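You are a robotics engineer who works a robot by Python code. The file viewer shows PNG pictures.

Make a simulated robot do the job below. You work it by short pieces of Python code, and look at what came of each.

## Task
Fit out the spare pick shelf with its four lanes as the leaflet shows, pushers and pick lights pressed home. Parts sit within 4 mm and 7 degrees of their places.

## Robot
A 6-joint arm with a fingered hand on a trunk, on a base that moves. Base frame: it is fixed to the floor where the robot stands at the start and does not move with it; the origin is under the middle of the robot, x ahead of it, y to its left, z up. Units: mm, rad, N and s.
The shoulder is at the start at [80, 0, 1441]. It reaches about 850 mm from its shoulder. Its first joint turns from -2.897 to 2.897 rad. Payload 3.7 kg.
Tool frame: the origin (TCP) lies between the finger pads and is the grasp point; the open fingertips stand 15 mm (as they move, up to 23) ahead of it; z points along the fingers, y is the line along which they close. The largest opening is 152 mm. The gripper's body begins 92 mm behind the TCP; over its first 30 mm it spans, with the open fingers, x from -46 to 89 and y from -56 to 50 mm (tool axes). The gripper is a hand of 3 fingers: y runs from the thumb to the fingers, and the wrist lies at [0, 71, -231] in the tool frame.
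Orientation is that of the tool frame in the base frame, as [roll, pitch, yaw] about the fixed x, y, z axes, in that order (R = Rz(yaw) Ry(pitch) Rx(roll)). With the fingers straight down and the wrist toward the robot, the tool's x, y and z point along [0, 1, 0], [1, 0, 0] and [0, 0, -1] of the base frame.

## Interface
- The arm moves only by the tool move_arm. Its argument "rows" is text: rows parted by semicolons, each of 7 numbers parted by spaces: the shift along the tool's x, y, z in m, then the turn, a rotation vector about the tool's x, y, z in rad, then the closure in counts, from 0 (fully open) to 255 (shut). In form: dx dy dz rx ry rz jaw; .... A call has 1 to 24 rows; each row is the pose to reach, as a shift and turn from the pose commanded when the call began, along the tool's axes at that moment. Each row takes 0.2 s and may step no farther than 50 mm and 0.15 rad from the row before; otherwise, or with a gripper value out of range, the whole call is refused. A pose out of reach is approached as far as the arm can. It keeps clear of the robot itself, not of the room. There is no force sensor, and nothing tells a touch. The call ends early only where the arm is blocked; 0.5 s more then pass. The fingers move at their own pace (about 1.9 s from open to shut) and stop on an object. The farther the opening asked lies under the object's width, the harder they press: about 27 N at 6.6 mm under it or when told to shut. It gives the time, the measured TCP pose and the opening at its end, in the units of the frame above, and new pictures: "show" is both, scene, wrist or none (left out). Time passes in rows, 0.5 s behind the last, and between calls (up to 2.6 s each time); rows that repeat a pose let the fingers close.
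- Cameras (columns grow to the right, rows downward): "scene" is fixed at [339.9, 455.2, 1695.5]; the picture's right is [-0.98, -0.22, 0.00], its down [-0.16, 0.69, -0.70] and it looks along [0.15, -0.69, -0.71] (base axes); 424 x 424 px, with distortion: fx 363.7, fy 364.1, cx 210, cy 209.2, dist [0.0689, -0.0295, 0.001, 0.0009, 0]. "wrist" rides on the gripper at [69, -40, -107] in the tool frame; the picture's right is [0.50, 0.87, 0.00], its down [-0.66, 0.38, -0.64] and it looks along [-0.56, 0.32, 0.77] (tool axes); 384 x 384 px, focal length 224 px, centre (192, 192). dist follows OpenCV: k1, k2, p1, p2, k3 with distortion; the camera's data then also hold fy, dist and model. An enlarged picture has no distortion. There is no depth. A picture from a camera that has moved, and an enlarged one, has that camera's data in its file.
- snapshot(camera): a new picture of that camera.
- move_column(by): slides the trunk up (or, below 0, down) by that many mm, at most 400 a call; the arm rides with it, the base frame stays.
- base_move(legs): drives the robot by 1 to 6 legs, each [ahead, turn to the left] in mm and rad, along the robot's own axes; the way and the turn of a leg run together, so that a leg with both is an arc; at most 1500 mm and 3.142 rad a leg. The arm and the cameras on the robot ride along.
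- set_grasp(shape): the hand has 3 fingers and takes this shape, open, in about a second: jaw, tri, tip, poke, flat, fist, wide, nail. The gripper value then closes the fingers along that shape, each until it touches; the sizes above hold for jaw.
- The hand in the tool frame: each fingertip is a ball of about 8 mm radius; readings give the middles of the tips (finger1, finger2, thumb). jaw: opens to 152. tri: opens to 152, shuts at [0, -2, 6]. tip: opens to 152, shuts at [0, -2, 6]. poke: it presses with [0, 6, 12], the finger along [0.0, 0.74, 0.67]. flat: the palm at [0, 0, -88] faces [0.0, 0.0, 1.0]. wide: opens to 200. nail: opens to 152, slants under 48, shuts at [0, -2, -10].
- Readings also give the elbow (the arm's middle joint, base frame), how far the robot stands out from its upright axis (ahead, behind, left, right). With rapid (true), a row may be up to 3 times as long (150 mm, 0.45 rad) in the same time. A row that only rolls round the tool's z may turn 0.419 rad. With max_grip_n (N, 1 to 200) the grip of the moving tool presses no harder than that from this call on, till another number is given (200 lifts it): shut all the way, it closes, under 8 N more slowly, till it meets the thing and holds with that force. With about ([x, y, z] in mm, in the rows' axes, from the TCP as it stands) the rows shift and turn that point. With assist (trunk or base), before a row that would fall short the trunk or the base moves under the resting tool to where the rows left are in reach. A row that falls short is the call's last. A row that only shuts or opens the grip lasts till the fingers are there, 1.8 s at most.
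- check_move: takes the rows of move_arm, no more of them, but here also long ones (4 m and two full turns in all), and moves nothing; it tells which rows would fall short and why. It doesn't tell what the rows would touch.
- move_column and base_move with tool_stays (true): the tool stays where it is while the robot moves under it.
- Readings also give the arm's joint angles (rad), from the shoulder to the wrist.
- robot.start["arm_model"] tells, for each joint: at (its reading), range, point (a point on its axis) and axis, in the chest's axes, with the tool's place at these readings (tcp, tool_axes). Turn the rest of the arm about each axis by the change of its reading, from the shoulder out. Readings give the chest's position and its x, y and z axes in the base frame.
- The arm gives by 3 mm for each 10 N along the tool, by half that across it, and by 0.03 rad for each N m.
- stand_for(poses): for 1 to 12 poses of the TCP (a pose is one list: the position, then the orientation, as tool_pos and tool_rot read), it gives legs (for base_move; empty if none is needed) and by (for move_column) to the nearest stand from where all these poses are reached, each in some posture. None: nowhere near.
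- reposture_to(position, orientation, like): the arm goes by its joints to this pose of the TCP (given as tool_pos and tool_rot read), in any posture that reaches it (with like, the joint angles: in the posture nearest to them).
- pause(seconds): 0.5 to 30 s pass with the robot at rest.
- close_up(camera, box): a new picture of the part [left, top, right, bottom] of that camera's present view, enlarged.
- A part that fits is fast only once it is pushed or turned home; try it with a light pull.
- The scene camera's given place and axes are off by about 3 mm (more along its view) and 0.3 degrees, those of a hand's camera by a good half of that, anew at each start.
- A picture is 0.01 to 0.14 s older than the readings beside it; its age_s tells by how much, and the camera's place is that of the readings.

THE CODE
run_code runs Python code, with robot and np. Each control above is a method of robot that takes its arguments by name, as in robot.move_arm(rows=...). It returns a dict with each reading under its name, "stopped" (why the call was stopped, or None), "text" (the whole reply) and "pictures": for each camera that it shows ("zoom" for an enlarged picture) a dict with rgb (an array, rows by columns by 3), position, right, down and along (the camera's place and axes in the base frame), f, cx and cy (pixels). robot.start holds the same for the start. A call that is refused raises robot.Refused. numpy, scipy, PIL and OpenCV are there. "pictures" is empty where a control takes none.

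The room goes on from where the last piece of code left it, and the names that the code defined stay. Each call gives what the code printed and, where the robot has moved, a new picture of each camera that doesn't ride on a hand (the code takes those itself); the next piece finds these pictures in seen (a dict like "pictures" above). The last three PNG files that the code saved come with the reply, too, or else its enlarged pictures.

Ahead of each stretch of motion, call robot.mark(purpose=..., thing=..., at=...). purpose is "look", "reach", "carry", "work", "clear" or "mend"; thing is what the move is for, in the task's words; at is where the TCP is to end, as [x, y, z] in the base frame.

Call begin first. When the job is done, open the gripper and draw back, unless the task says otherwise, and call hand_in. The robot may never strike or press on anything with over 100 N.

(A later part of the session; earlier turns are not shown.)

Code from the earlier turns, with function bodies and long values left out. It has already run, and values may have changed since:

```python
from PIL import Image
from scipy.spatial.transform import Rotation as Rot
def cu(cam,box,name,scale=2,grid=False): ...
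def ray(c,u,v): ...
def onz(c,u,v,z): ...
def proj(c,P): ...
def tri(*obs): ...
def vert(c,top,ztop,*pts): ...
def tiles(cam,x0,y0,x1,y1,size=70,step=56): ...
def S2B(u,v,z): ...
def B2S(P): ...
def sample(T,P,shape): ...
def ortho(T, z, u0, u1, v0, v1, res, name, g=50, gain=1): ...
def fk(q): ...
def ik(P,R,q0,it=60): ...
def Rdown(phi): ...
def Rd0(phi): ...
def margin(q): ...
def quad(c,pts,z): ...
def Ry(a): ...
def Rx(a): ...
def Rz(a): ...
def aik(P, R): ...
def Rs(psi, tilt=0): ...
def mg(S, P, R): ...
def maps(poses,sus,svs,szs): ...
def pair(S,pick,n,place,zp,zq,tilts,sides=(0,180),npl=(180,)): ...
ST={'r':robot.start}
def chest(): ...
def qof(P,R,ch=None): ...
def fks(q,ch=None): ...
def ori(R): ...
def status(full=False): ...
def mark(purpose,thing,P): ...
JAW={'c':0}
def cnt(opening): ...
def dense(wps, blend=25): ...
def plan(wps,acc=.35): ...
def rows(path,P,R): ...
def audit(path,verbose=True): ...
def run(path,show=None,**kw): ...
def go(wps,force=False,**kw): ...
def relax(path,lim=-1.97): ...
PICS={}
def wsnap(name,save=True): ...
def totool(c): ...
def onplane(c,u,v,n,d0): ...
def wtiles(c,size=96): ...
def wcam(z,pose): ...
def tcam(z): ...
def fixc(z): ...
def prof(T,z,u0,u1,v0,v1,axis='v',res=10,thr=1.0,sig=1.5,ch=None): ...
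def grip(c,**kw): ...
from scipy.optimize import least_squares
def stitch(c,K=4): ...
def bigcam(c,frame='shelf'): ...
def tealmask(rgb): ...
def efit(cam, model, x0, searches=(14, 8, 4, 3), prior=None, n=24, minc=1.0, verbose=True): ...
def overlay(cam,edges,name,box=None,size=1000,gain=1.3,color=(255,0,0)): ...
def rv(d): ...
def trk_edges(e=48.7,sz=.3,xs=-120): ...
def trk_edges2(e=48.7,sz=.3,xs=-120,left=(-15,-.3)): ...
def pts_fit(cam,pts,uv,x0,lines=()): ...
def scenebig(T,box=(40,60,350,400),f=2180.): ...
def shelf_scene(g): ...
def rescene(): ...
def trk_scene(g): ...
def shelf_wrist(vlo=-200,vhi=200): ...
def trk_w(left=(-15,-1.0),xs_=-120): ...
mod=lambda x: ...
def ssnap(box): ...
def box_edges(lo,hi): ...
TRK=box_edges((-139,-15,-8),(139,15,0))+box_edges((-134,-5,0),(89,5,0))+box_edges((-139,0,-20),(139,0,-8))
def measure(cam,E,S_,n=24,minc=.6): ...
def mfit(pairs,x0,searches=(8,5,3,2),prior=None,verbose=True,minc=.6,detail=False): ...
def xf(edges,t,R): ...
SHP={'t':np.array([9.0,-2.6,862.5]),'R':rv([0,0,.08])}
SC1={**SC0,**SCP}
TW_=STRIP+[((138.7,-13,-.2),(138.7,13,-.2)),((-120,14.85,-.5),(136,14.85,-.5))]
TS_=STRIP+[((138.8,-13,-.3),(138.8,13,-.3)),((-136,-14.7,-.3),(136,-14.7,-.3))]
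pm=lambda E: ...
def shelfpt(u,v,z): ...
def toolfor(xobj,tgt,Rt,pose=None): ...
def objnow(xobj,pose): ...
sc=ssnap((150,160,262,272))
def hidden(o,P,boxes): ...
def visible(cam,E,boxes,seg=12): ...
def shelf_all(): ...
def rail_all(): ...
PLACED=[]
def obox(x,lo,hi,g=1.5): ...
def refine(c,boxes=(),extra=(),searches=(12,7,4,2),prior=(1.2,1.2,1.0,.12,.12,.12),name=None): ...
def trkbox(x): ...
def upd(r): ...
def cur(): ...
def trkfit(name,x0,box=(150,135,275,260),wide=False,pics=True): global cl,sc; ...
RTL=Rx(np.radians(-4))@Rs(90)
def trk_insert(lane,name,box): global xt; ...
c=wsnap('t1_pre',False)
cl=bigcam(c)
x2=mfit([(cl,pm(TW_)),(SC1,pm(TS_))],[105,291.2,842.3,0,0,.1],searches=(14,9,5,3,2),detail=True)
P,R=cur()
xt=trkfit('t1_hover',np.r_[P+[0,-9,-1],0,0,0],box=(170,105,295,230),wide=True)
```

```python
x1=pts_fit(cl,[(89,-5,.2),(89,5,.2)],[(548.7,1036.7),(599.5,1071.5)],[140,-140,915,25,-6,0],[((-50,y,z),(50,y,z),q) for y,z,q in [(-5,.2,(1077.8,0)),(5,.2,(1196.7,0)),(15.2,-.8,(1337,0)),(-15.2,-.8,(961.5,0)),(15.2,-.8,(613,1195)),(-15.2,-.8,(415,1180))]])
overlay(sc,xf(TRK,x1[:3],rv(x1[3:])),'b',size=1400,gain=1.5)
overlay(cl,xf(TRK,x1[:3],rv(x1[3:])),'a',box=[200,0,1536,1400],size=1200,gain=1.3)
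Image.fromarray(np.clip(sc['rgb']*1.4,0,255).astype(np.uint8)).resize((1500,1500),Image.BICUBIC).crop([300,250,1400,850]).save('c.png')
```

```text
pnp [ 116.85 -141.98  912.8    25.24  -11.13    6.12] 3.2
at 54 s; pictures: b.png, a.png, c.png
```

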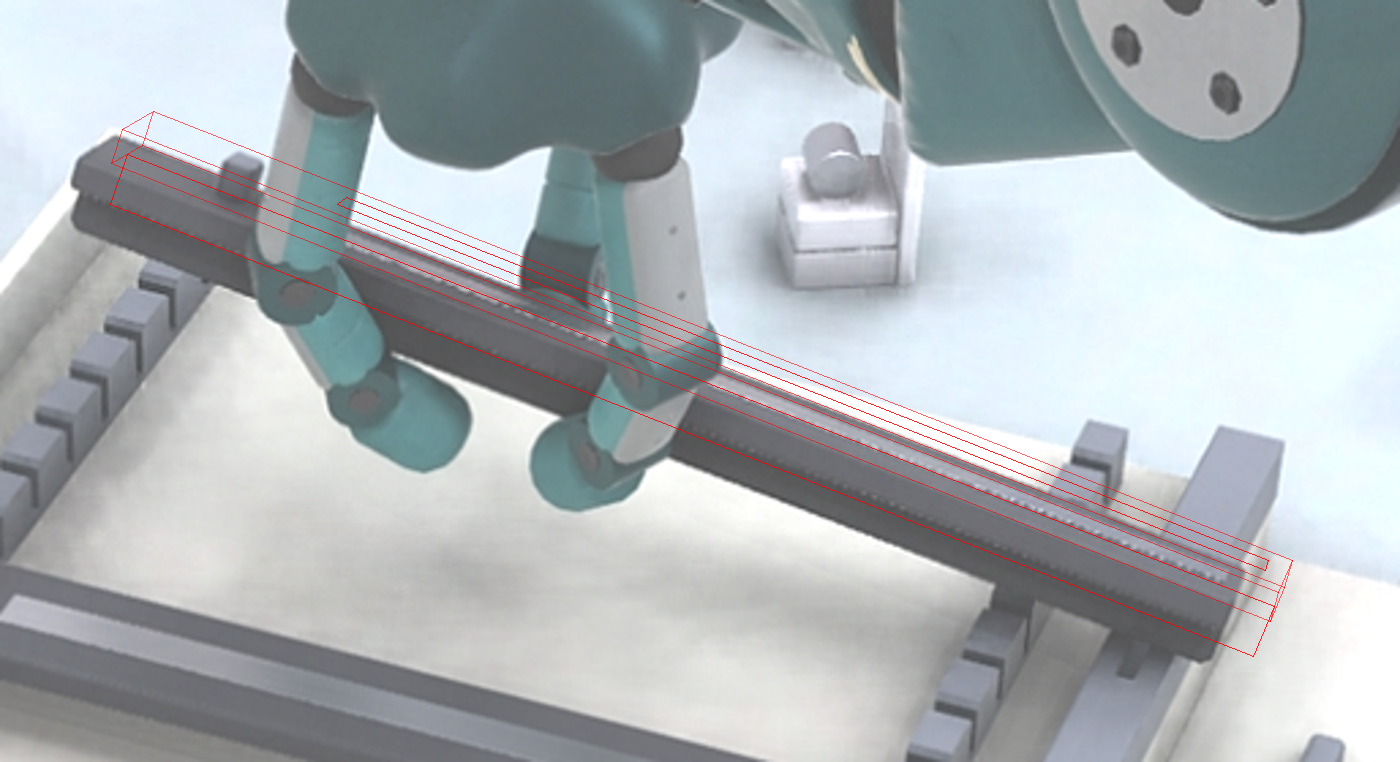

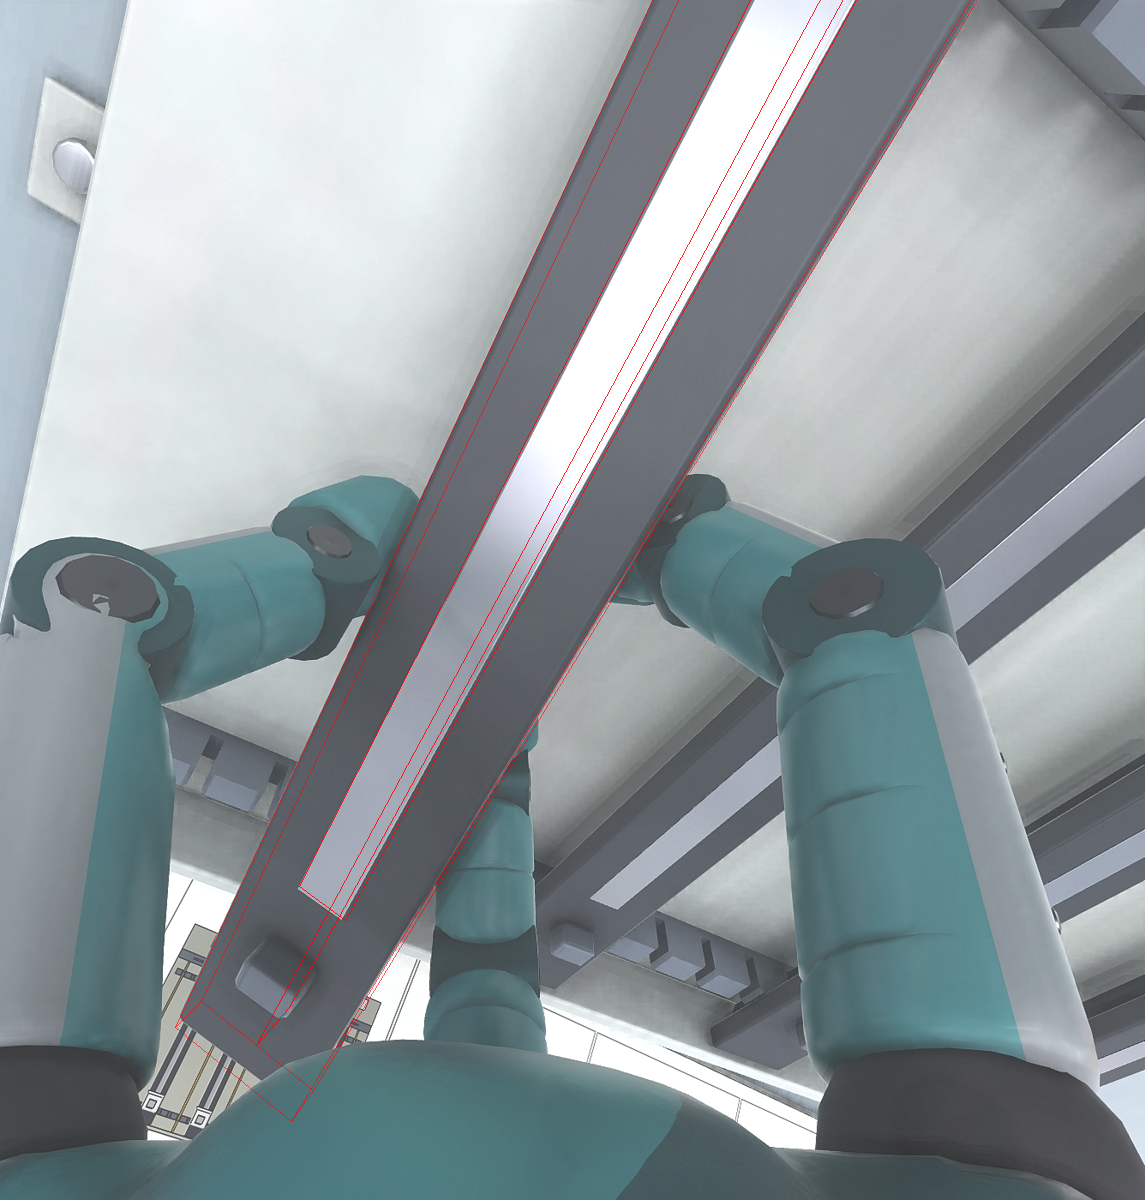

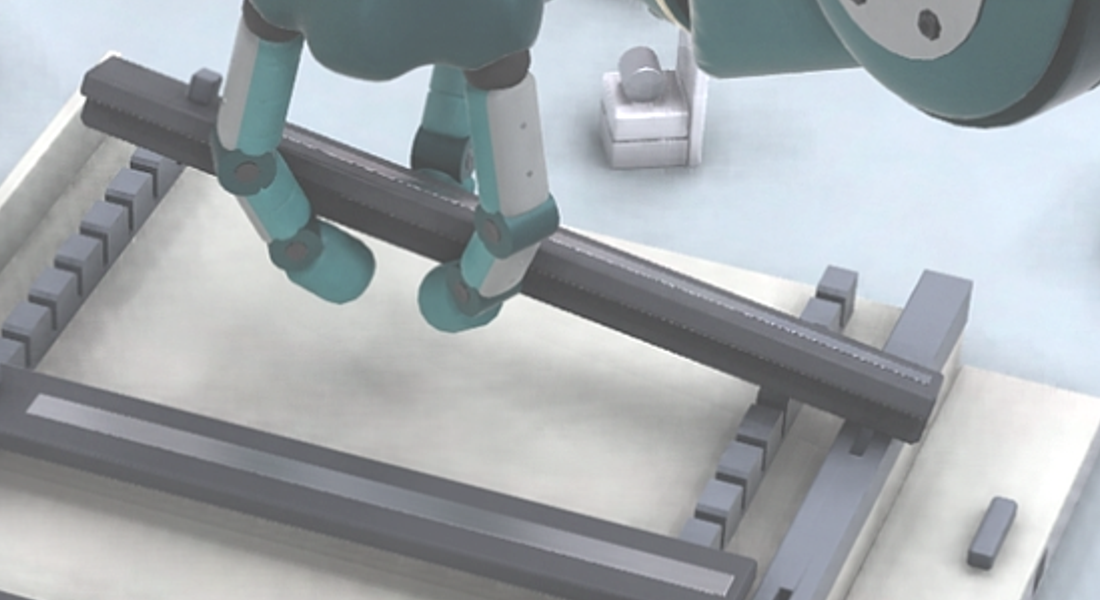

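```python
k=sc['rgb'].shape[0]/1500
sp=[(139,-15,0),(139,15,0),(139,1,-20),(-139,1,-20),(-139,-15,0),(-139,15,0)]
su=(np.array([(113,54),(82,78),(83,124),(917,444),(944,373),(930,403)])+[300,250])*k
wp_=[(89,-5,.2),(89,5,.2)];wu=[(548.7,1036.7),(599.5,1071.5)]
wl=[((-50,y,z),(50,y,z),q) for y,z,q in [(-5,.2,(1077.8,0)),(5,.2,(1196.7,0)),(15.2,-.8,(1337,0)),(15.2,-.8,(613,1195))]]
def res(x):
    R=rv(x[3:6]);r=[(proj(sc,x[:3]+np.array(sp,float)@R.T)-su).ravel(),(proj(cl,x[:3]+np.array(wp_,float)@R.T)-wu).ravel()*.5]
    for a,b,q in wl:
        A,B=proj(cl,x[:3]+np.array([a,b],float)@R.T);d=(B-A)/np.linalg.norm(B-A);e=np.array(q)-A;r.append([.5*(d[0]*e[1]-d[1]*e[0])])
    return np.concatenate(r)
s=least_squares(res,x1);x1=s.x;print(x1.round(2),s.fun.round(1))
KEEL=[((-130,1.5,-20),(130,1.5,-20))]
xt=mfit([(cl,pm(TW_)),(sc,pm([TS_[-1]]+KEEL))],x1,searches=(6,4,3,2),detail=True)
overlay(sc,xf(TRK,xt[:3],rv(xt[3:])),'b',size=1400,gain=1.5)
overlay(cl,xf(TRK,xt[:3],rv(xt[3:])),'a',box=[200,0,1536,1400],size=1000,gain=1.3)
Ro=rv(xt[3:]);P,R=cur()
for p_ in [(-139,0,-20),(0,0,-20),(139,0,-20)]:print((xt[:3]+Ro@p_).round(1))
print('tool',P,ori(R))
for t_ in ST['r']['fingertips']:print('tip in track',(Ro.T@(P+R@np.array(t_)-xt[:3])).round(1))
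print('track in tool',(R.T@(xt[:3]-P)).round(1))
```

```text
[ 126.54 -139.27  907.     18.9   -10.79    5.47] [-1.6 -1.6  0.3 -1.9 -2.6 -0.5 -0.2  0.9  1.3 -0.9  2.7 -0.7  1.7  1.1  2.4 -0.1  2.5  2.  -4.  -4.4]
fit [ 125.65 -140.01  907.5    23.23  -10.98    5.68] sd [0.21 0.04 0.09 0.39 0.05 0.05] n [44, 28] mad [0.29, 0.5]
   {0: (16, 0.0), 1: (12, -0.1), 2: (4, -0.3), 4: (10, 0.2), 5: (2, 0.1)}
   {0: (15, 0.0), 1: (13, -0.2)}
[  -6.9 -140.   861. ]
[ 129.  -132.   889.5]
[ 264.8 -124.   917.9]
tool [ 155.12328397 -133.41623455  899.84516231] psi 89.90 rx 3.75 tilt -0.37
tip in track [  9.9   7.6 -20.8]
tip in track [ 42.4   2.8 -26.6]
tip in track [ 25.6 -21.6 -11.6]
track in tool [29.5 -7.1 -7. ]
at 54 s; pictures: b.png, a.png
```

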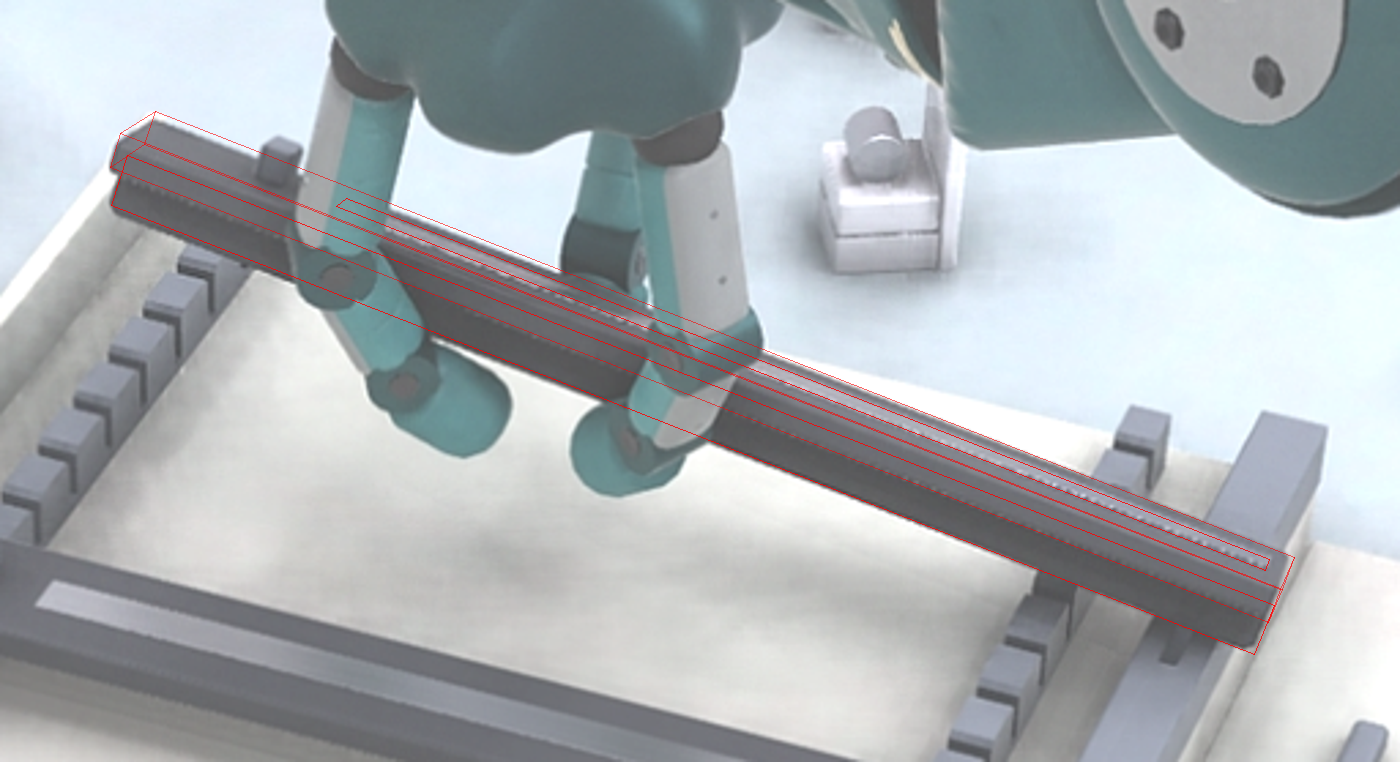

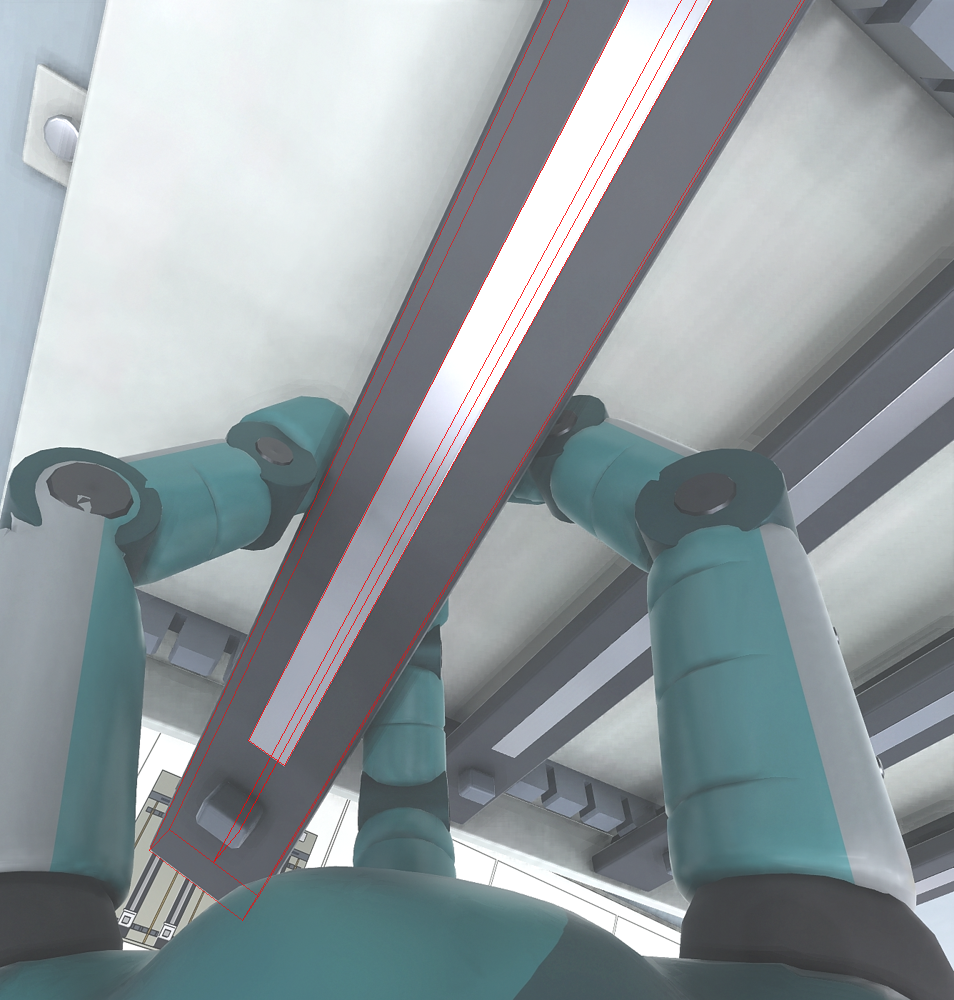

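```python
def pivot_path(xobj,pt,tgt,Rt,n,pose=None):
    P,R=pose or cur();Ro=rv(xobj[3:6]);a=xobj[:3]+Ro@np.array(pt,float);r_=Rot.from_matrix(Rt@Ro.T).as_rotvec();out=[]
    for s in np.linspace(0,1,n+1)[1:]:
        s=s*s*(3-2*s);D=Rot.from_rotvec(r_*s).as_matrix();out.append((a+(np.array(tgt)-a)*s+D@(P-a),D@R,JAW['c']))
    return out
pose0=cur()
Rt=Ry(np.radians(-4))@Rx(np.radians(3))
path=pivot_path(xt,(-139,0,-20),(12,-142.5,862.8),Rt,10)
print(audit(path),path[-1][0].round(1),ori(path[-1][1]))
mark('mend','track',path[-1][0])
run(path);status()
x0=objnow(xt,pose0);print(x0)
xt=trkfit('t1_b',x0,box=(170,105,295,230),wide=True)
```

```text
OUT OF REACH [5, 6, 7, 8, 9]
False [ 177.8 -143.6  879.9] psi 85.33 rx 24.04 tilt -6.74
t 55.5 stopped None | P [ 170.4 -137.8  887.4] psi 86.90 rx 16.89 tilt -4.16 | open 21.7 q [-0.873, 0.775, 0.0, 0.229, -1.178, -1.065, -1.271]
   S [-234.  176. 1477.] h -72.7 tips [[17.3, 9.6, 5.7], [-16.0, 9.5, 5.9], [-0.4, -19.8, 7.1]]
[ 141.29204815 -140.35597011  898.23000055   10.07132616   -6.90040222    2.44228385]
fit [ 0.7  -0.05 -1.92  0.02  0.01 -0.04] sd [0.21 0.35 0.33 0.1  0.16 0.11] n [31] mad [0.15]
fit [ 140.95 -140.42  899.25    9.2    -7.88    2.82] sd [0.18 0.02 0.09 0.42 0.04 0.04] n [43, 45] mad [0.37, 0.59]
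   {0: (12, -0.1), 1: (15, 0.5), 2: (4, -0.0), 4: (9, 0.0), 5: (3, -0.4)}
   {0: (15, -0.5), 1: (14, -0.2), 3: (2, -0.2), 4: (2, -0.7), 5: (12, -0.1)}
at 55 s; pictures: scene, b.png, a.png
```

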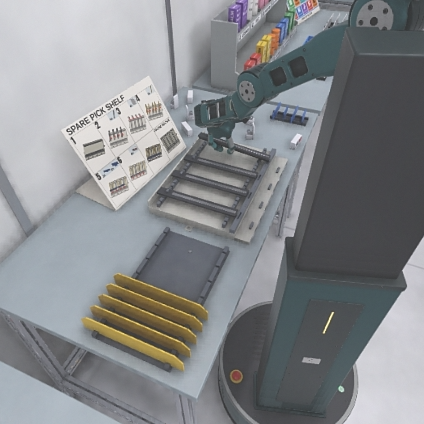

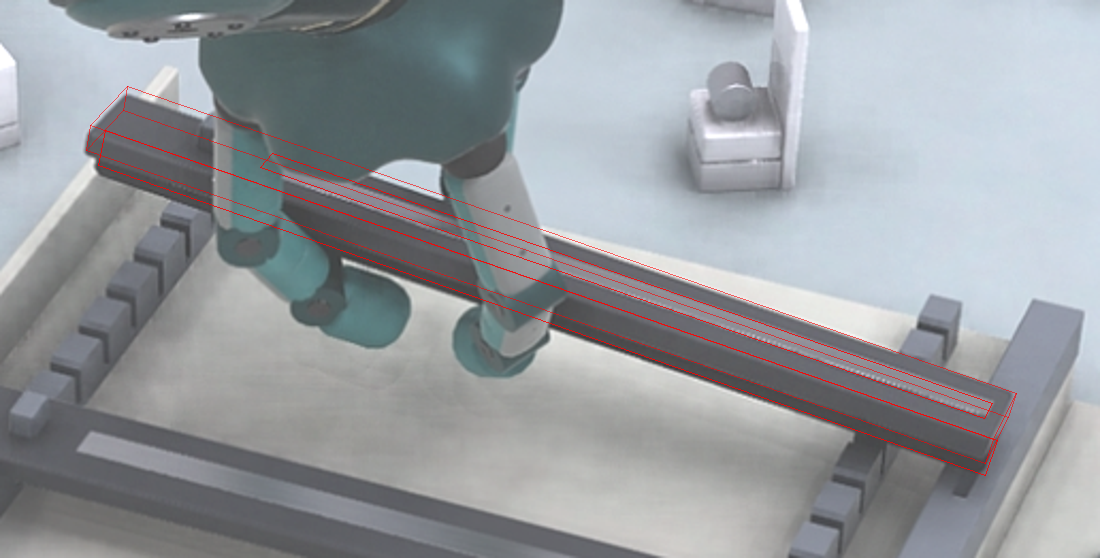

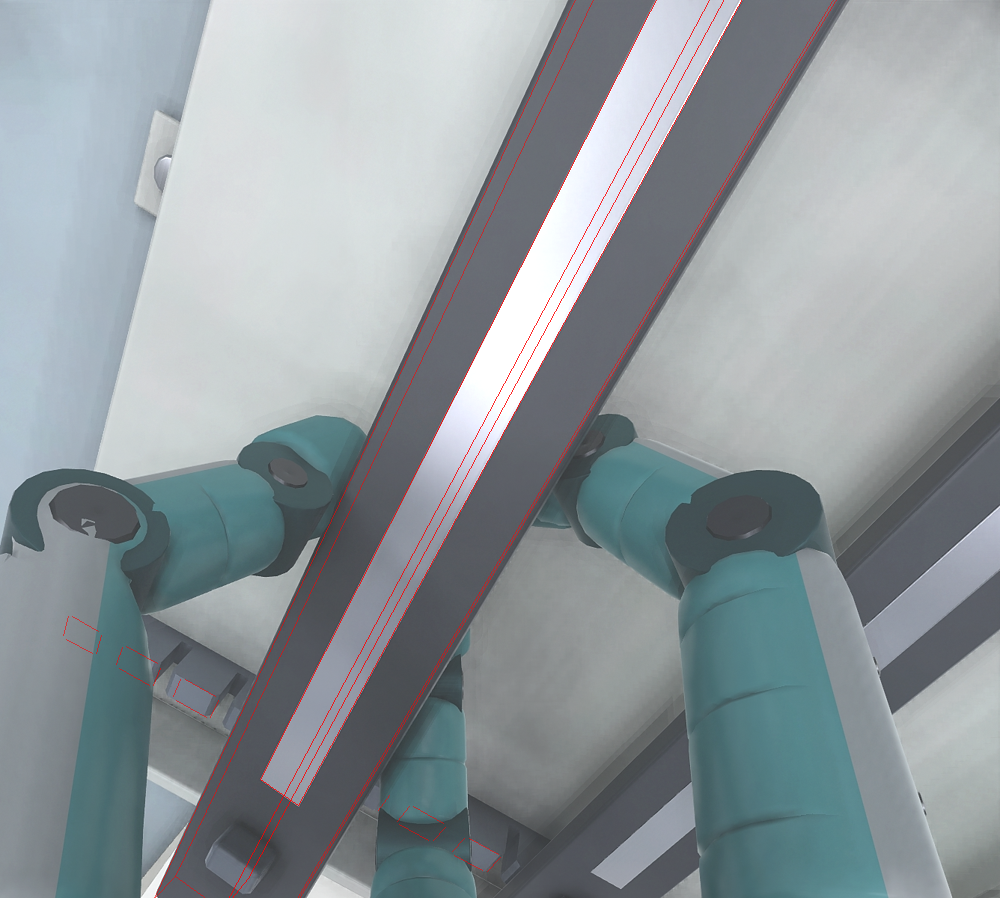

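```python
print(ST['r']['text'])
Pf,Rf=toolfor(xt,shelfpt(147.8,-140,14),SHP['R']);print(Pf,ori(Rf))
for dz in (0,40,60,80,100,120):
    S=(-234,176,1477-dz);print(dz,[None if mg(S,P_,R_)[1] is None else mg(S,P_,R_)[1].round(2) for P_,R_ in (cur(),(Pf,Rf))])
```

```text
t: 55.5
tool_pos: [535.0, -659.0, 887.4]
tool_rot: [-2.846, -0.07, 2.879]
opening: 21.7
shape: jaw
fingertips: [[17.3, 9.6, 5.7], [-16.0, 9.5, 5.9], [-0.4, -19.8, 7.1]]
joint angles: [-0.873, 0.775, 0.0, 0.229, -1.178, -1.065, -1.271]
elbow: [415.3, -420.1, 1258.5]
out of reach, approached as far as the arm can: row 7 (row 7: the arm is stretched; short by 6.0 mm and 0.052 rad)
joints allow a turn about the tool's z of: [0.0, 0.0]
trunk travel left (down, up): [-836.0, 4.0]
robot x, y, heading: [187.3, -197.7, -1.455]
stands out: [553.0, 268.0, 407.0, 304.0]
chest position: [186.5, -196.1, 1476.4]
chest axes: [[0.1147, -0.9934, 0.0], [0.9934, 0.1147, 0.0003], [-0.0003, 0.0, 1.0]]
[ 184.13646743 -142.9518234   862.5423259 ] psi 87.14 rx 26.42 tilt -11.90
0 [array([ 0.4 ,  0.7 ,  0.  ,  0.41, -1.13, -1.1 , -1.38]), None]
40 [array([ 0.4 ,  0.56,  0.  ,  0.84, -1.02, -1.25, -1.66]), None]
60 [array([ 0.4 ,  0.54,  0.  ,  0.96, -0.99, -1.3 , -1.75]), None]
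80 [array([ 0.4 ,  0.53,  0.  ,  1.06, -0.97, -1.35, -1.82]), None]
100 [array([ 0.4 ,  0.52,  0.  ,  1.15, -0.96, -1.39, -1.89]), array([ 0.32,  0.86,  0.  ,  0.25, -1.25, -1.32, -1.37])]
120 [array([ 0.4 ,  0.52,  0.  ,  1.22, -0.95, -1.44, -1.95]), array([ 0.32,  0.73,  0.  ,  0.62, -1.2 , -1.4 , -1.6 ])]
at 55 s; pictures: none, as the robot has not moved
```

```python
pose0=cur()
upd(robot.move_column(by=-140,tool_stays=True));status()
xt=trkfit('t1_c',objnow(xt,pose0),box=(170,105,295,230))
```

```text
t 56.3 stopped None | P [ 171.1 -136.4  887.2] psi 86.94 rx 16.94 tilt -4.28 | open 21.7 q [-0.873, 0.864, 0.0, 0.038, -1.23, -1.03, -1.164]
   S [-233.  176. 1472.] h -72.7 tips [[17.3, 9.6, 5.7], [-16.0, 9.5, 5.9], [-0.4, -19.8, 7.1]]
fit [-0.49 -0.87  0.38 -0.04  0.01  0.04] sd [0.21 0.24 0.33 0.08 0.16 0.1 ] n [33] mad [0.12]
fit [ 140.75 -138.21  899.39    9.42   -7.05    2.68] sd [0.14 0.02 0.07 0.38 0.04 0.03] n [47, 57] mad [0.32, 0.16]
   {0: (10, 0.4), 1: (15, -0.0), 2: (4, 0.0), 4: (9, 0.0), 5: (9, -0.6)}
   {0: (20, -0.2), 1: (16, 0.2), 3: (2, -0.4), 4: (1, 0.1), 5: (18, 0.1)}
at 56 s; pictures: scene, b.png, a.png
```

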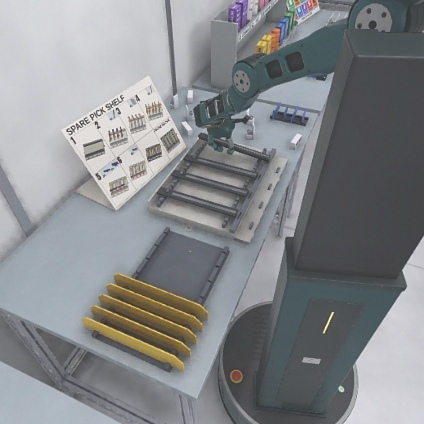

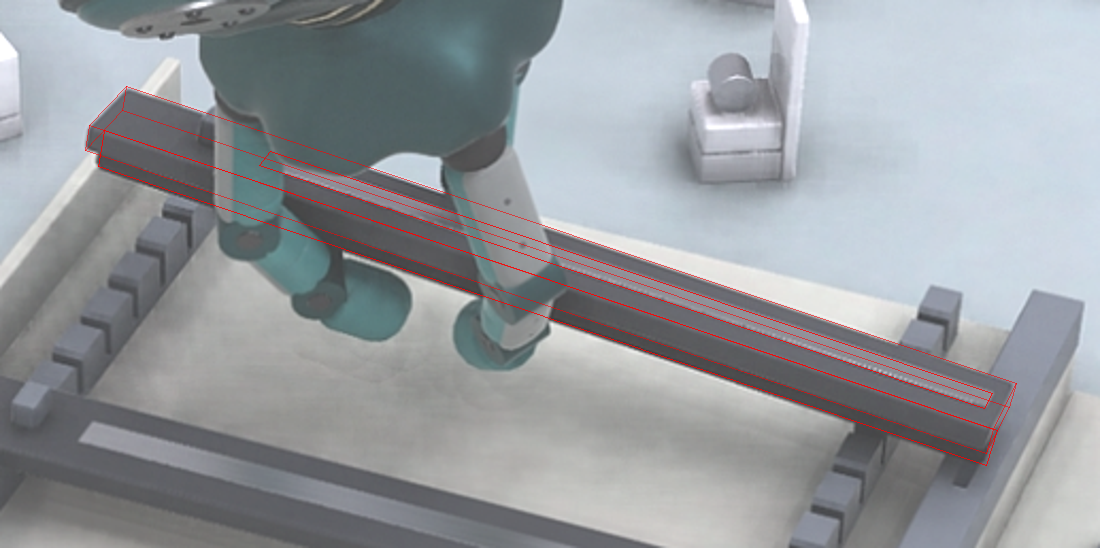

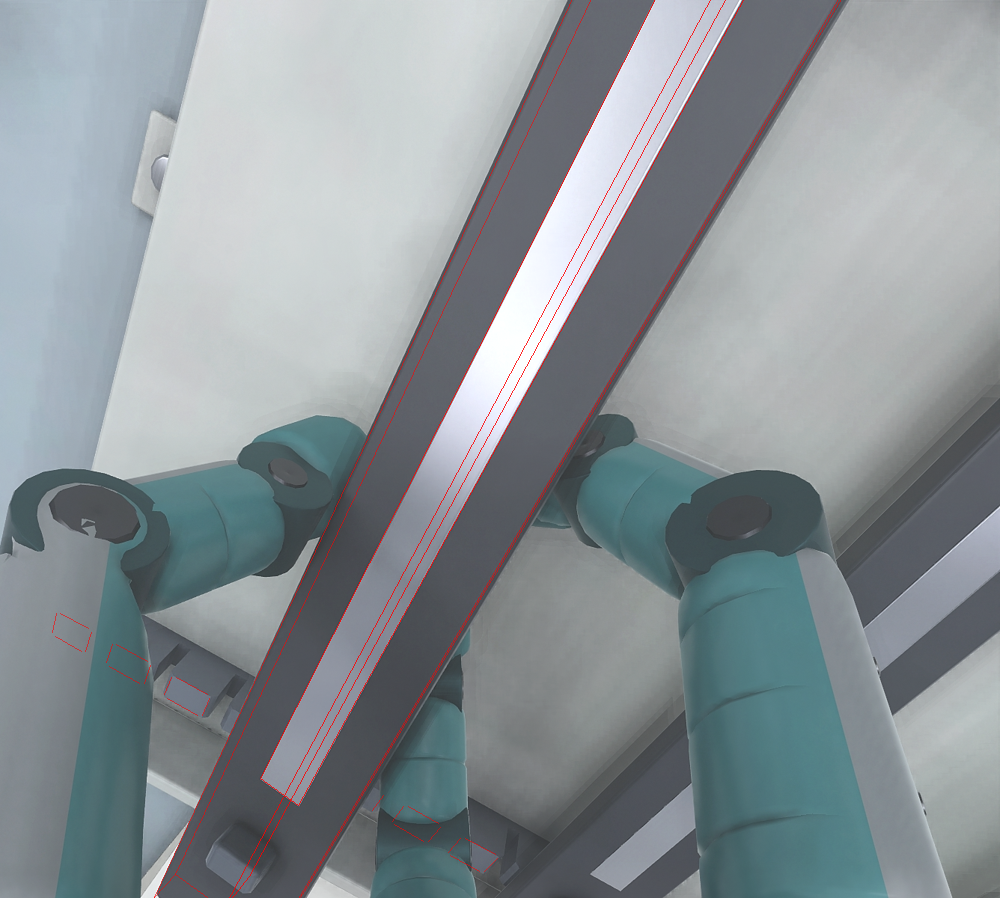

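```python
print(ST['r']['text'])
P,R=cur()
for d in ([0,0,6],[0,0,15],[-8,8,8]):
    print(d,robot.check_move(rows=rows([(P+np.array(d),R,JAW['c'])],P,R))['text'])
```

```text
t: 56.3
tool_pos: [536.0, -657.8, 887.2]
tool_rot: [-2.845, -0.072, 2.879]
opening: 21.7
shape: jaw
fingertips: [[17.3, 9.6, 5.7], [-16.0, 9.5, 5.9], [-0.4, -19.8, 7.1]]
joint angles: [-0.873, 0.864, 0.0, 0.038, -1.23, -1.03, -1.164]
elbow: [430.5, -431.6, 1276.6]
out of reach, approached as far as the arm can: row 1
trunk travel left (down, up): [-831.0, 9.0]
robot x, y, heading: [187.3, -197.7, -1.455]
stands out: [553.0, 268.0, 410.0, 304.0]
chest position: [187.3, -196.3, 1471.6]
chest axes: [[0.1146, -0.9934, -0.0001], [0.9934, 0.1146, -0.0002], [0.0002, -0.0001, 1.0]]
[0, 0, 6] would fall short: row 1 (row 1: joint 3 at its end (1 is at the shoulder); short by 4.0 mm and 0.0 rad; another posture of the arm reaches the last pose; with assist the robot looks for a place from which the rows are in reach)
fingertips at the last pose, as now bent (base frame): [[522.0, -647.0, 886.0], [553.0, -656.0, 884.0], [531.0, -679.0, 892.0]]
[0, 0, 15] would fall short: row 1 (row 1: joint 3 at its end (1 is at the shoulder); short by 13.0 mm and 0.0 rad; another posture of the arm reaches the last pose; with assist the robot looks for a place from which the rows are in reach)
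fingertips at the last pose, as now bent (base frame): [[522.0, -647.0, 895.0], [553.0, -656.0, 893.0], [531.0, -679.0, 901.0]]
[-8, 8, 8] would fall short: row 1 (row 1: joint 3 at its end (1 is at the shoulder); short by 13.0 mm and 0.0 rad; another posture of the arm reaches the last pose; with assist the robot looks for a place from which the rows are in reach)
fingertips at the last pose, as now bent (base frame): [[515.0, -637.0, 888.0], [547.0, -647.0, 886.0], [525.0, -670.0, 894.0]]
at 56 s; pictures: scene
```

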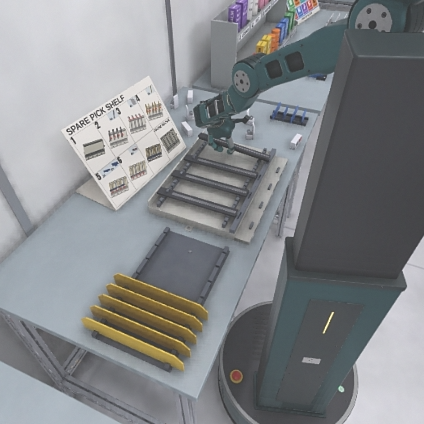

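```python
pose0=cur();ST.pop('pose',None);P,R=cur()
Pn=P+[0,0,7];q=qof(Pn,R);print(q.round(3))
r=upd(robot.reposture_to(position=[float(x) for x in S2B(*Pn)],orientation=ST['r']['tool_rot'],like=[float(x) for x in q]));status(True)
if ST['r']['joint angles'][3]>.4:
    upd(robot.move_column(by=-135,tool_stays=True));status()
xt=trkfit('t1_d',objnow(xt,pose0),box=(170,105,295,230),wide=True)
```

```text
[-0.874  0.643  0.     0.565 -1.084 -1.155 -1.479]
t 57.7 stopped None | P [ 171.3 -137.1  893.6] psi 86.94 rx 16.94 tilt -4.28 | open 21.7 q [-0.873, 0.639, 0.0, 0.574, -1.08, -1.155, -1.485]
   S [-234.  176. 1471.] h -72.7 tips [[17.3, 9.6, 5.7], [-16.0, 9.5, 5.9], [0.4, -18.9, 6.4]]
t: 57.7
tool_pos: [536.0, -658.5, 893.6]
tool_rot: [-2.845, -0.072, 2.879]
opening: 21.7
shape: jaw
fingertips: [[17.3, 9.6, 5.7], [-16.0, 9.5, 5.9], [0.4, -18.9, 6.4]]
joint angles: [-0.873, 0.639, 0.0, 0.574, -1.08, -1.155, -1.485]
elbow: [388.8, -402.3, 1218.8]
trunk travel left (down, up): [-831.0, 9.0]
robot x, y, heading: [187.3, -197.7, -1.455]
stands out: [552.0, 268.0, 404.0, 304.0]
chest position: [187.0, -196.2, 1471.2]
chest axes: [[0.1147, -0.9934, 0.0001], [0.9934, 0.1147, 0.0], [0.0, 0.0001, 1.0]]
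t 60.3 stopped None | P [ 170.8 -137.4  893. ] psi 86.94 rx 16.94 tilt -4.28 | open 21.7 q [-0.873, 0.531, 0.0, 1.297, -0.946, -1.489, -2.021]
   S [-234.  176. 1338.] h -72.7 tips [[17.3, 9.6, 5.7], [-16.0, 9.5, 5.9], [0.4, -18.9, 6.4]]
fit [-0.45 -2.28 -0.96 -0.04  0.03  0.03] sd [0.19 0.25 0.31 0.08 0.16 0.09] n [37] mad [0.08]
fit [ 139.77 -138.61  905.36   11.01   -9.59    4.68] sd [0.29 0.03 0.21 0.74 0.06 0.08] n [46, 5] mad [0.27, 0.23]
   {0: (12, 1.3), 1: (14, -0.1), 2: (4, -0.0), 4: (7, 0.0), 5: (9, -0.2)}
   {1: (1, 1.6), 4: (2, 0.3), 5: (2, 0.0)}
at 60 s; pictures: scene, b.png, a.png
```

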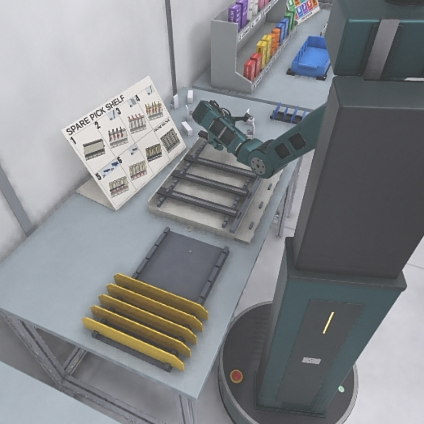

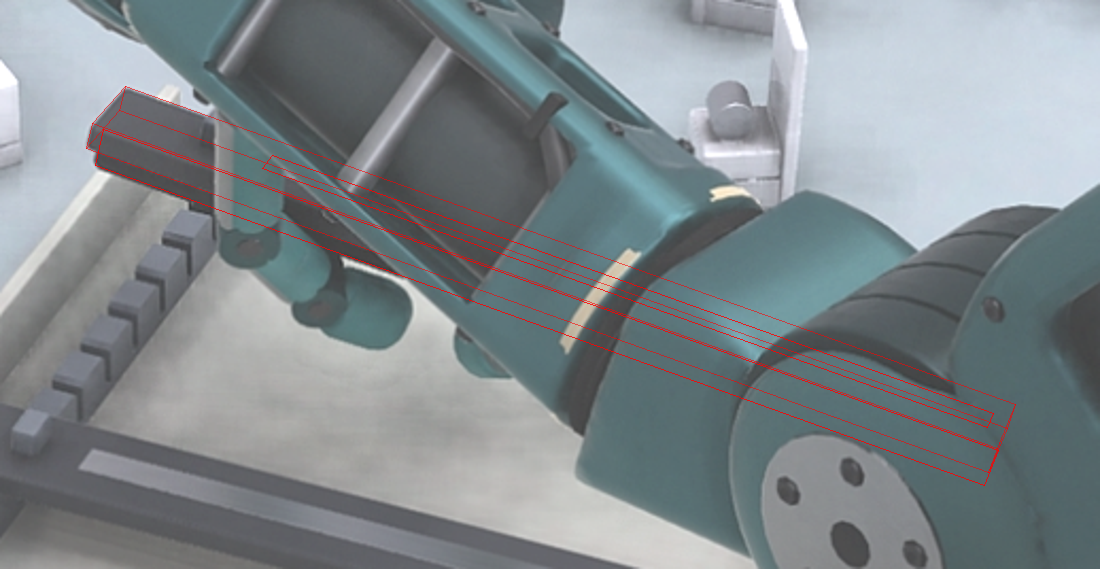

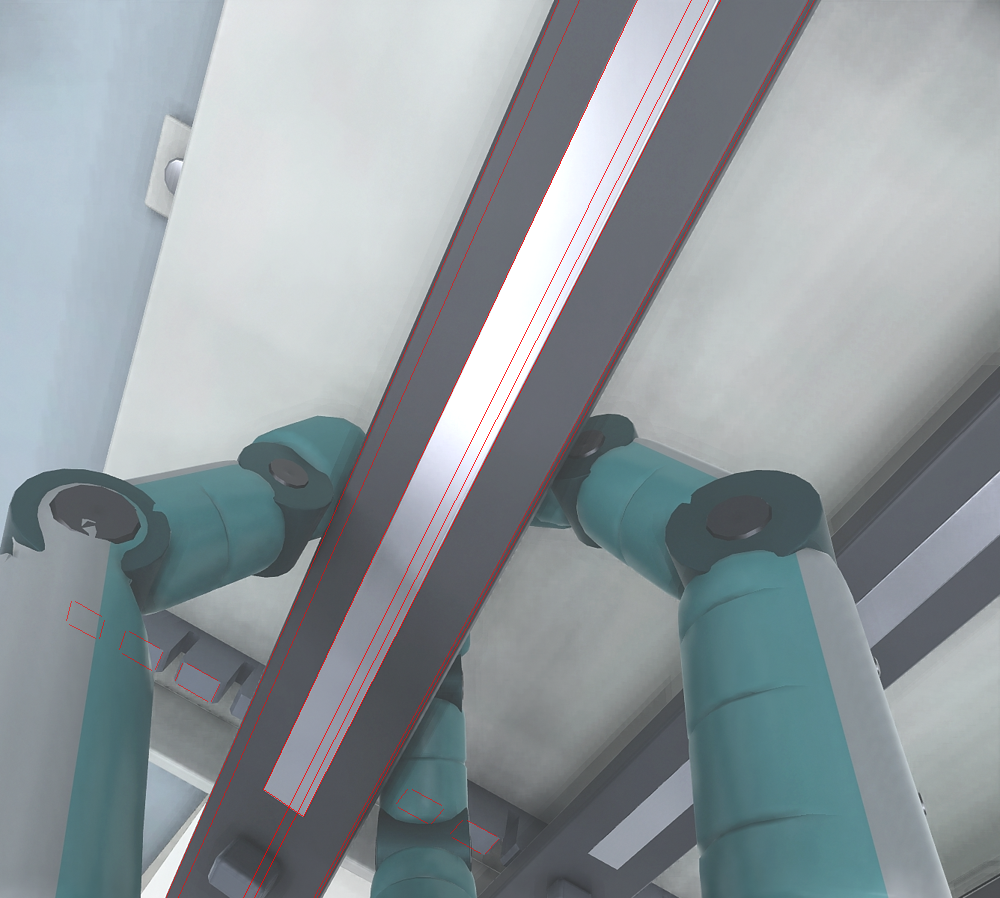

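```python
def keel(x):
    Ro=rv(x[3:]);print('keel front',(x[:3]+Ro@[-139,0,-20]).round(1),'rear',(x[:3]+Ro@[139,0,-20]).round(1),'roll %.1f'%np.degrees(np.arcsin(Ro[2,1])))
keel(xt)
pose0=cur()
path=pivot_path(xt,(-139,0,-20),(13,-142.5,862.8),Ry(np.radians(-2.5))@Rx(np.radians(1)),9)
ok=audit(path);print(ok,path[-1][0].round(1),ori(path[-1][1]))
if ok:
    run(path);status()
    x0=objnow(xt,pose0);print(x0)
    xt=trkfit('t1_e',x0,box=(170,105,295,230),wide=True);keel(xt)
```

```text
keel front [   6.3 -143.7  861.9] rear [ 279.5 -125.7  910.1] roll 10.6
rows 9 min margin 0.52 at 0 elbow min 0.83 max dq 0.08 zmin 873 end q [-0.95  0.68  0.    0.83 -1.19 -1.48 -1.72]
True [ 180.9 -144.3  873.4] psi 84.69 rx 27.24 tilt -10.96
t 62.6 stopped None | P [ 180.1 -146.   874. ] psi 84.91 rx 27.31 tilt -11.28 | open 21.6 q [-0.944, 0.681, 0.0, 0.822, -1.194, -1.48, -1.724]
   S [-234.  175. 1338.] h -72.7 tips [[17.3, 9.6, 5.7], [-16.0, 9.5, 5.9], [0.4, -18.9, 6.4]]
[ 150.24779898 -144.61432775  889.5791895     0.94869066   -2.20219608    0.08961737]
fit [ 0.31 -1.2  -0.99 -0.09  0.01  0.08] sd [0.33 0.27 0.41 0.16 0.16 0.15] n [11] mad [0.09]
fit [ 147.21 -142.21  894.69    0.52   -1.49   -0.26] sd [0.25 0.05 0.27 0.69 0.08 0.03] n [36, 1] mad [0.22, 0.87]
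   {0: (2, 1.9), 1: (15, 0.1), 2: (5, -0.0), 4: (7, -0.0), 5: (7, -0.3)}
   {1: (1, -0.9)}
keel front [   8.8 -141.4  871.1] rear [ 286.7 -142.7  878.3] roll 0.5
at 63 s; pictures: scene, b.png, a.png
```

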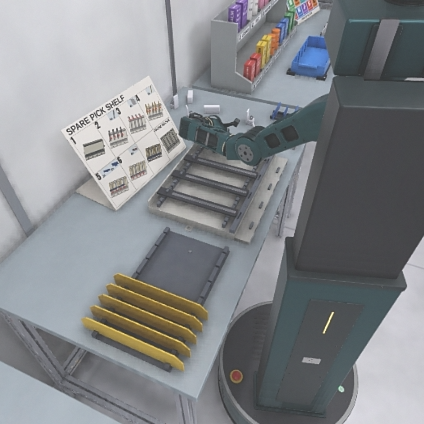

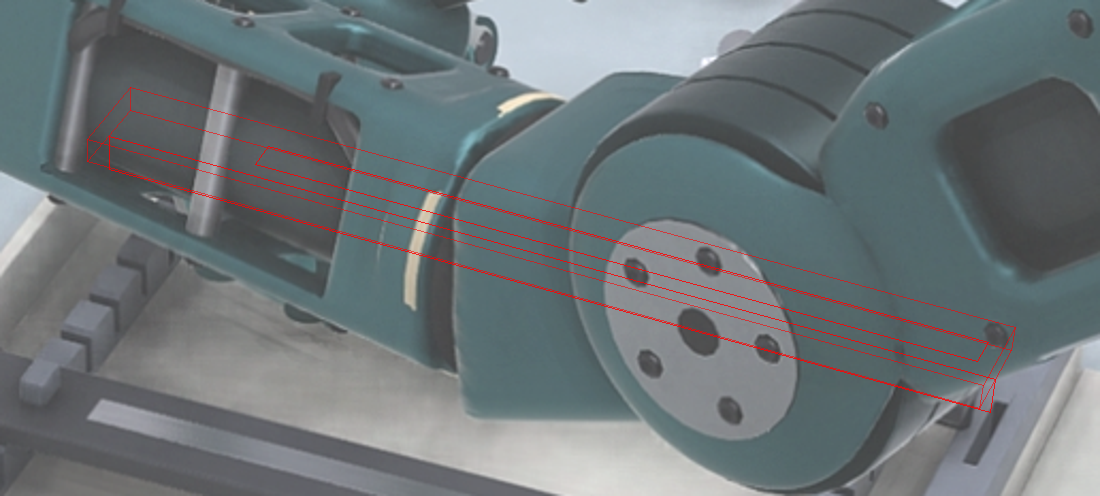

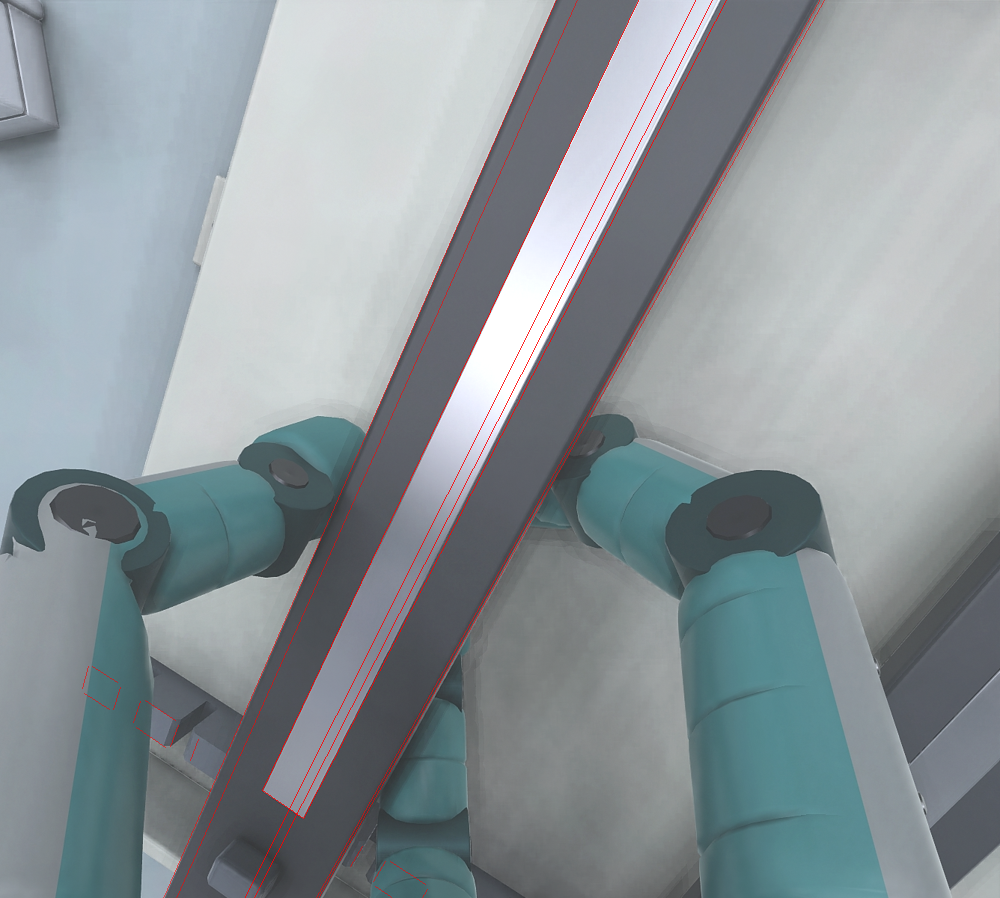

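```python
def rsil(o,lo,hi,rho,keep=None,trim=1.):
    # silhouette edges of a rounded box, camera position o in the box frame; all 12 returned in fixed order by 'keep'
    lo=np.array(lo,float)+rho;hi=np.array(hi,float)-rho;E=[];K=[]
    for ax in range(3):
        i,j=[a for a in range(3) if a!=ax]
        for si in (-1,1):
            for sj in (-1,1):
                p=np.zeros(3);p[i]=hi[i] if si>0 else lo[i];p[j]=hi[j] if sj>0 else lo[j]
                d=np.array([o[i]-p[i],o[j]-p[j]]);key=(ax,si,sj)
                if keep is None:
                    if (d[0]*si>0)==(d[1]*sj>0):continue
                elif key not in keep: continue
                n=np.array([-d[1],d[0]])/np.linalg.norm(d)
                if n@[si,sj]<0:n=-n
                p[i]+=rho*n[0];p[j]+=rho*n[1];q=p.copy();p[ax]=lo[ax]+trim;q[ax]=hi[ax]-trim
                E.append((p,q));K.append(key)
    return E,K
def trkmodel(cam,x0,g=None,stud=True):
    g0_=dict(L=139.7,w=15.8,rho=1.5,sw=5.04,sz=.2,su=106,sl=4,sv=6,sh=8,srho=1.5,s1=89);g0_.update(globals().get('TG',{}))
    o=rv(x0[3:6]).T@(cam['position']-x0[:3])
    K1=rsil(o,(-140,-16,-8),(140,16,0),1.5)[1];K1=[k for k in K1 if k[0]!=2 and not(k[2]<0 and abs(o[1])>60)]
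    K2=[k for k in rsil(o,(102,-6,-3),(110,6,8),1.5)[1] if k[0]==2 or k[2]>0] if stud else []
    def m(x):
        G=dict(g0_);
        if g: G.update(g(x))
        t,R=x[:3],rv(x[3:6]);o=R.T@(cam['position']-t);a,z=G['sw'],G['sz']
        E=[((-132,a,z),(87,a,z),1,(0,0,0)),((-132,-a,z),(87,-a,z),1,(0,0,0)),((G['s1'],-4,z),(G['s1'],4,z),1,(0,0,0)),((-134,-4,z),(-134,4,z),1,(0,0,0))]
        E+=rsil(o,(-G['L'],-G['w'],-8),(G['L'],G['w'],0),G['rho'],K1)[0]
        E+=rsil(o,(G['su']-G['sl'],-G['sv'],0),(G['su']+G['sl'],G['sv'],G['sh']),G['srho'],K2,.3)[0]
        return xf(E,t,R)
    return m
# joint calibration over the stored hover pictures
c3=bigcam(PICS['t3_pre']);views=[('t3_pre',[104.95,399.2,842.2,0,0,.06]),('t4_low',[156.8,158.45,886.6,-.5,0,-.1]),('t3_hover',[157.04,61.47,901,-6.43,-.18,-.28]),('t2_hover',[155.53,-43.33,900.17,.68,-.45,.09]),('t1_c',[140.75,-138.21,899.39,9.42,-7.05,2.68])]
gn=['L','w','rho','sw','su','sl','sv','sh','s1'];gv=[139.7,15.8,1.5,5.04,106,4,6,8,89]
pairs=[];x0=list(gv);pr=[1,1,1,.2,1,1,1,1,.3]
for i,(nm,xv) in enumerate(views):
    cam=bigcam(PICS[nm]);xv=np.array(xv,float);x0+=list(xv);pr+=[.3,.3,.1,3,.1,.2]
    m=trkmodel(cam,xv,g=lambda y:dict(zip(gn,y[6:])))
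    pairs.append((cam,(lambda x,m=m,i=i:m(np.r_[x[9+6*i:15+6*i],x[:9]]))))
xx=mfit(pairs,x0,searches=(7,4,3,2),prior=pr,verbose=False,detail=True)
TG=dict(zip(gn,xx[:9].round(2)));print(TG);print(xx[9:].reshape(-1,6).round(2))
overlay(pairs[-1][0],pairs[-1][1](xx),'a',box=[350,900,750,1300],size=900,gain=1.5)
overlay(pairs[3][0],pairs[3][1](xx),'b',box=[300,850,700,1250],size=900,gain=1.5);
```

```text
{0: (20, -0.3), 1: (16, 0.1), 2: (3, -0.1), 4: (14, 0.3), 5: (19, -0.2), 7: (10, 0.1), 8: (2, -0.1), 9: (3, -0.1), 10: (2, -0.1), 11: (2, 0.2)}
   {0: (15, -0.0), 1: (16, 0.3), 2: (3, 0.1), 4: (12, -0.3), 5: (15, 0.1), 7: (11, -0.1), 8: (2, 0.1), 9: (4, 0.1), 10: (2, 0.0), 11: (2, -0.0)}
   {0: (16, -0.2), 1: (18, 0.2), 2: (4, 0.0), 4: (13, -0.0), 5: (15, -0.0), 7: (10, -0.0), 8: (2, 0.1), 9: (4, 0.1), 10: (2, -0.0), 11: (2, 0.0)}
   {0: (13, -0.2), 1: (16, 0.2), 2: (4, 0.0), 4: (6, -1.5), 5: (16, 0.0), 7: (11, -0.0), 8: (2, 0.0), 9: (4, 0.1), 10: (2, -0.1), 11: (2, -0.1)}
   {0: (13, -0.0), 1: (9, 0.1), 2: (5, 0.0), 4: (15, -0.0), 5: (10, -0.3), 7: (10, 0.1), 8: (2, -0.0), 9: (5, -0.2), 10: (2, -0.0), 11: (2, 0.0)}
{'L': np.float64(140.0), 'w': np.float64(16.01), 'rho': np.float64(2.13), 'sw': np.float64(4.98), 'su': np.float64(105.75), 'sl': np.float64(3.98), 'sv': np.float64(6.05), 'sh': np.float64(9.0), 's1': np.float64(89.08)}
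[[ 105.07  399.13  842.25   -0.24   -0.08    0.13]
 [ 156.79  158.42  886.55    0.24    0.03   -0.03]
 [ 157.07   61.43  901.     -6.46   -0.15   -0.22]
 [ 155.55  -43.35  900.15    0.78   -0.44    0.15]
 [ 140.67 -138.33  899.41   10.12   -7.02    2.81]]
at 63 s; pictures: a.png, b.png
```

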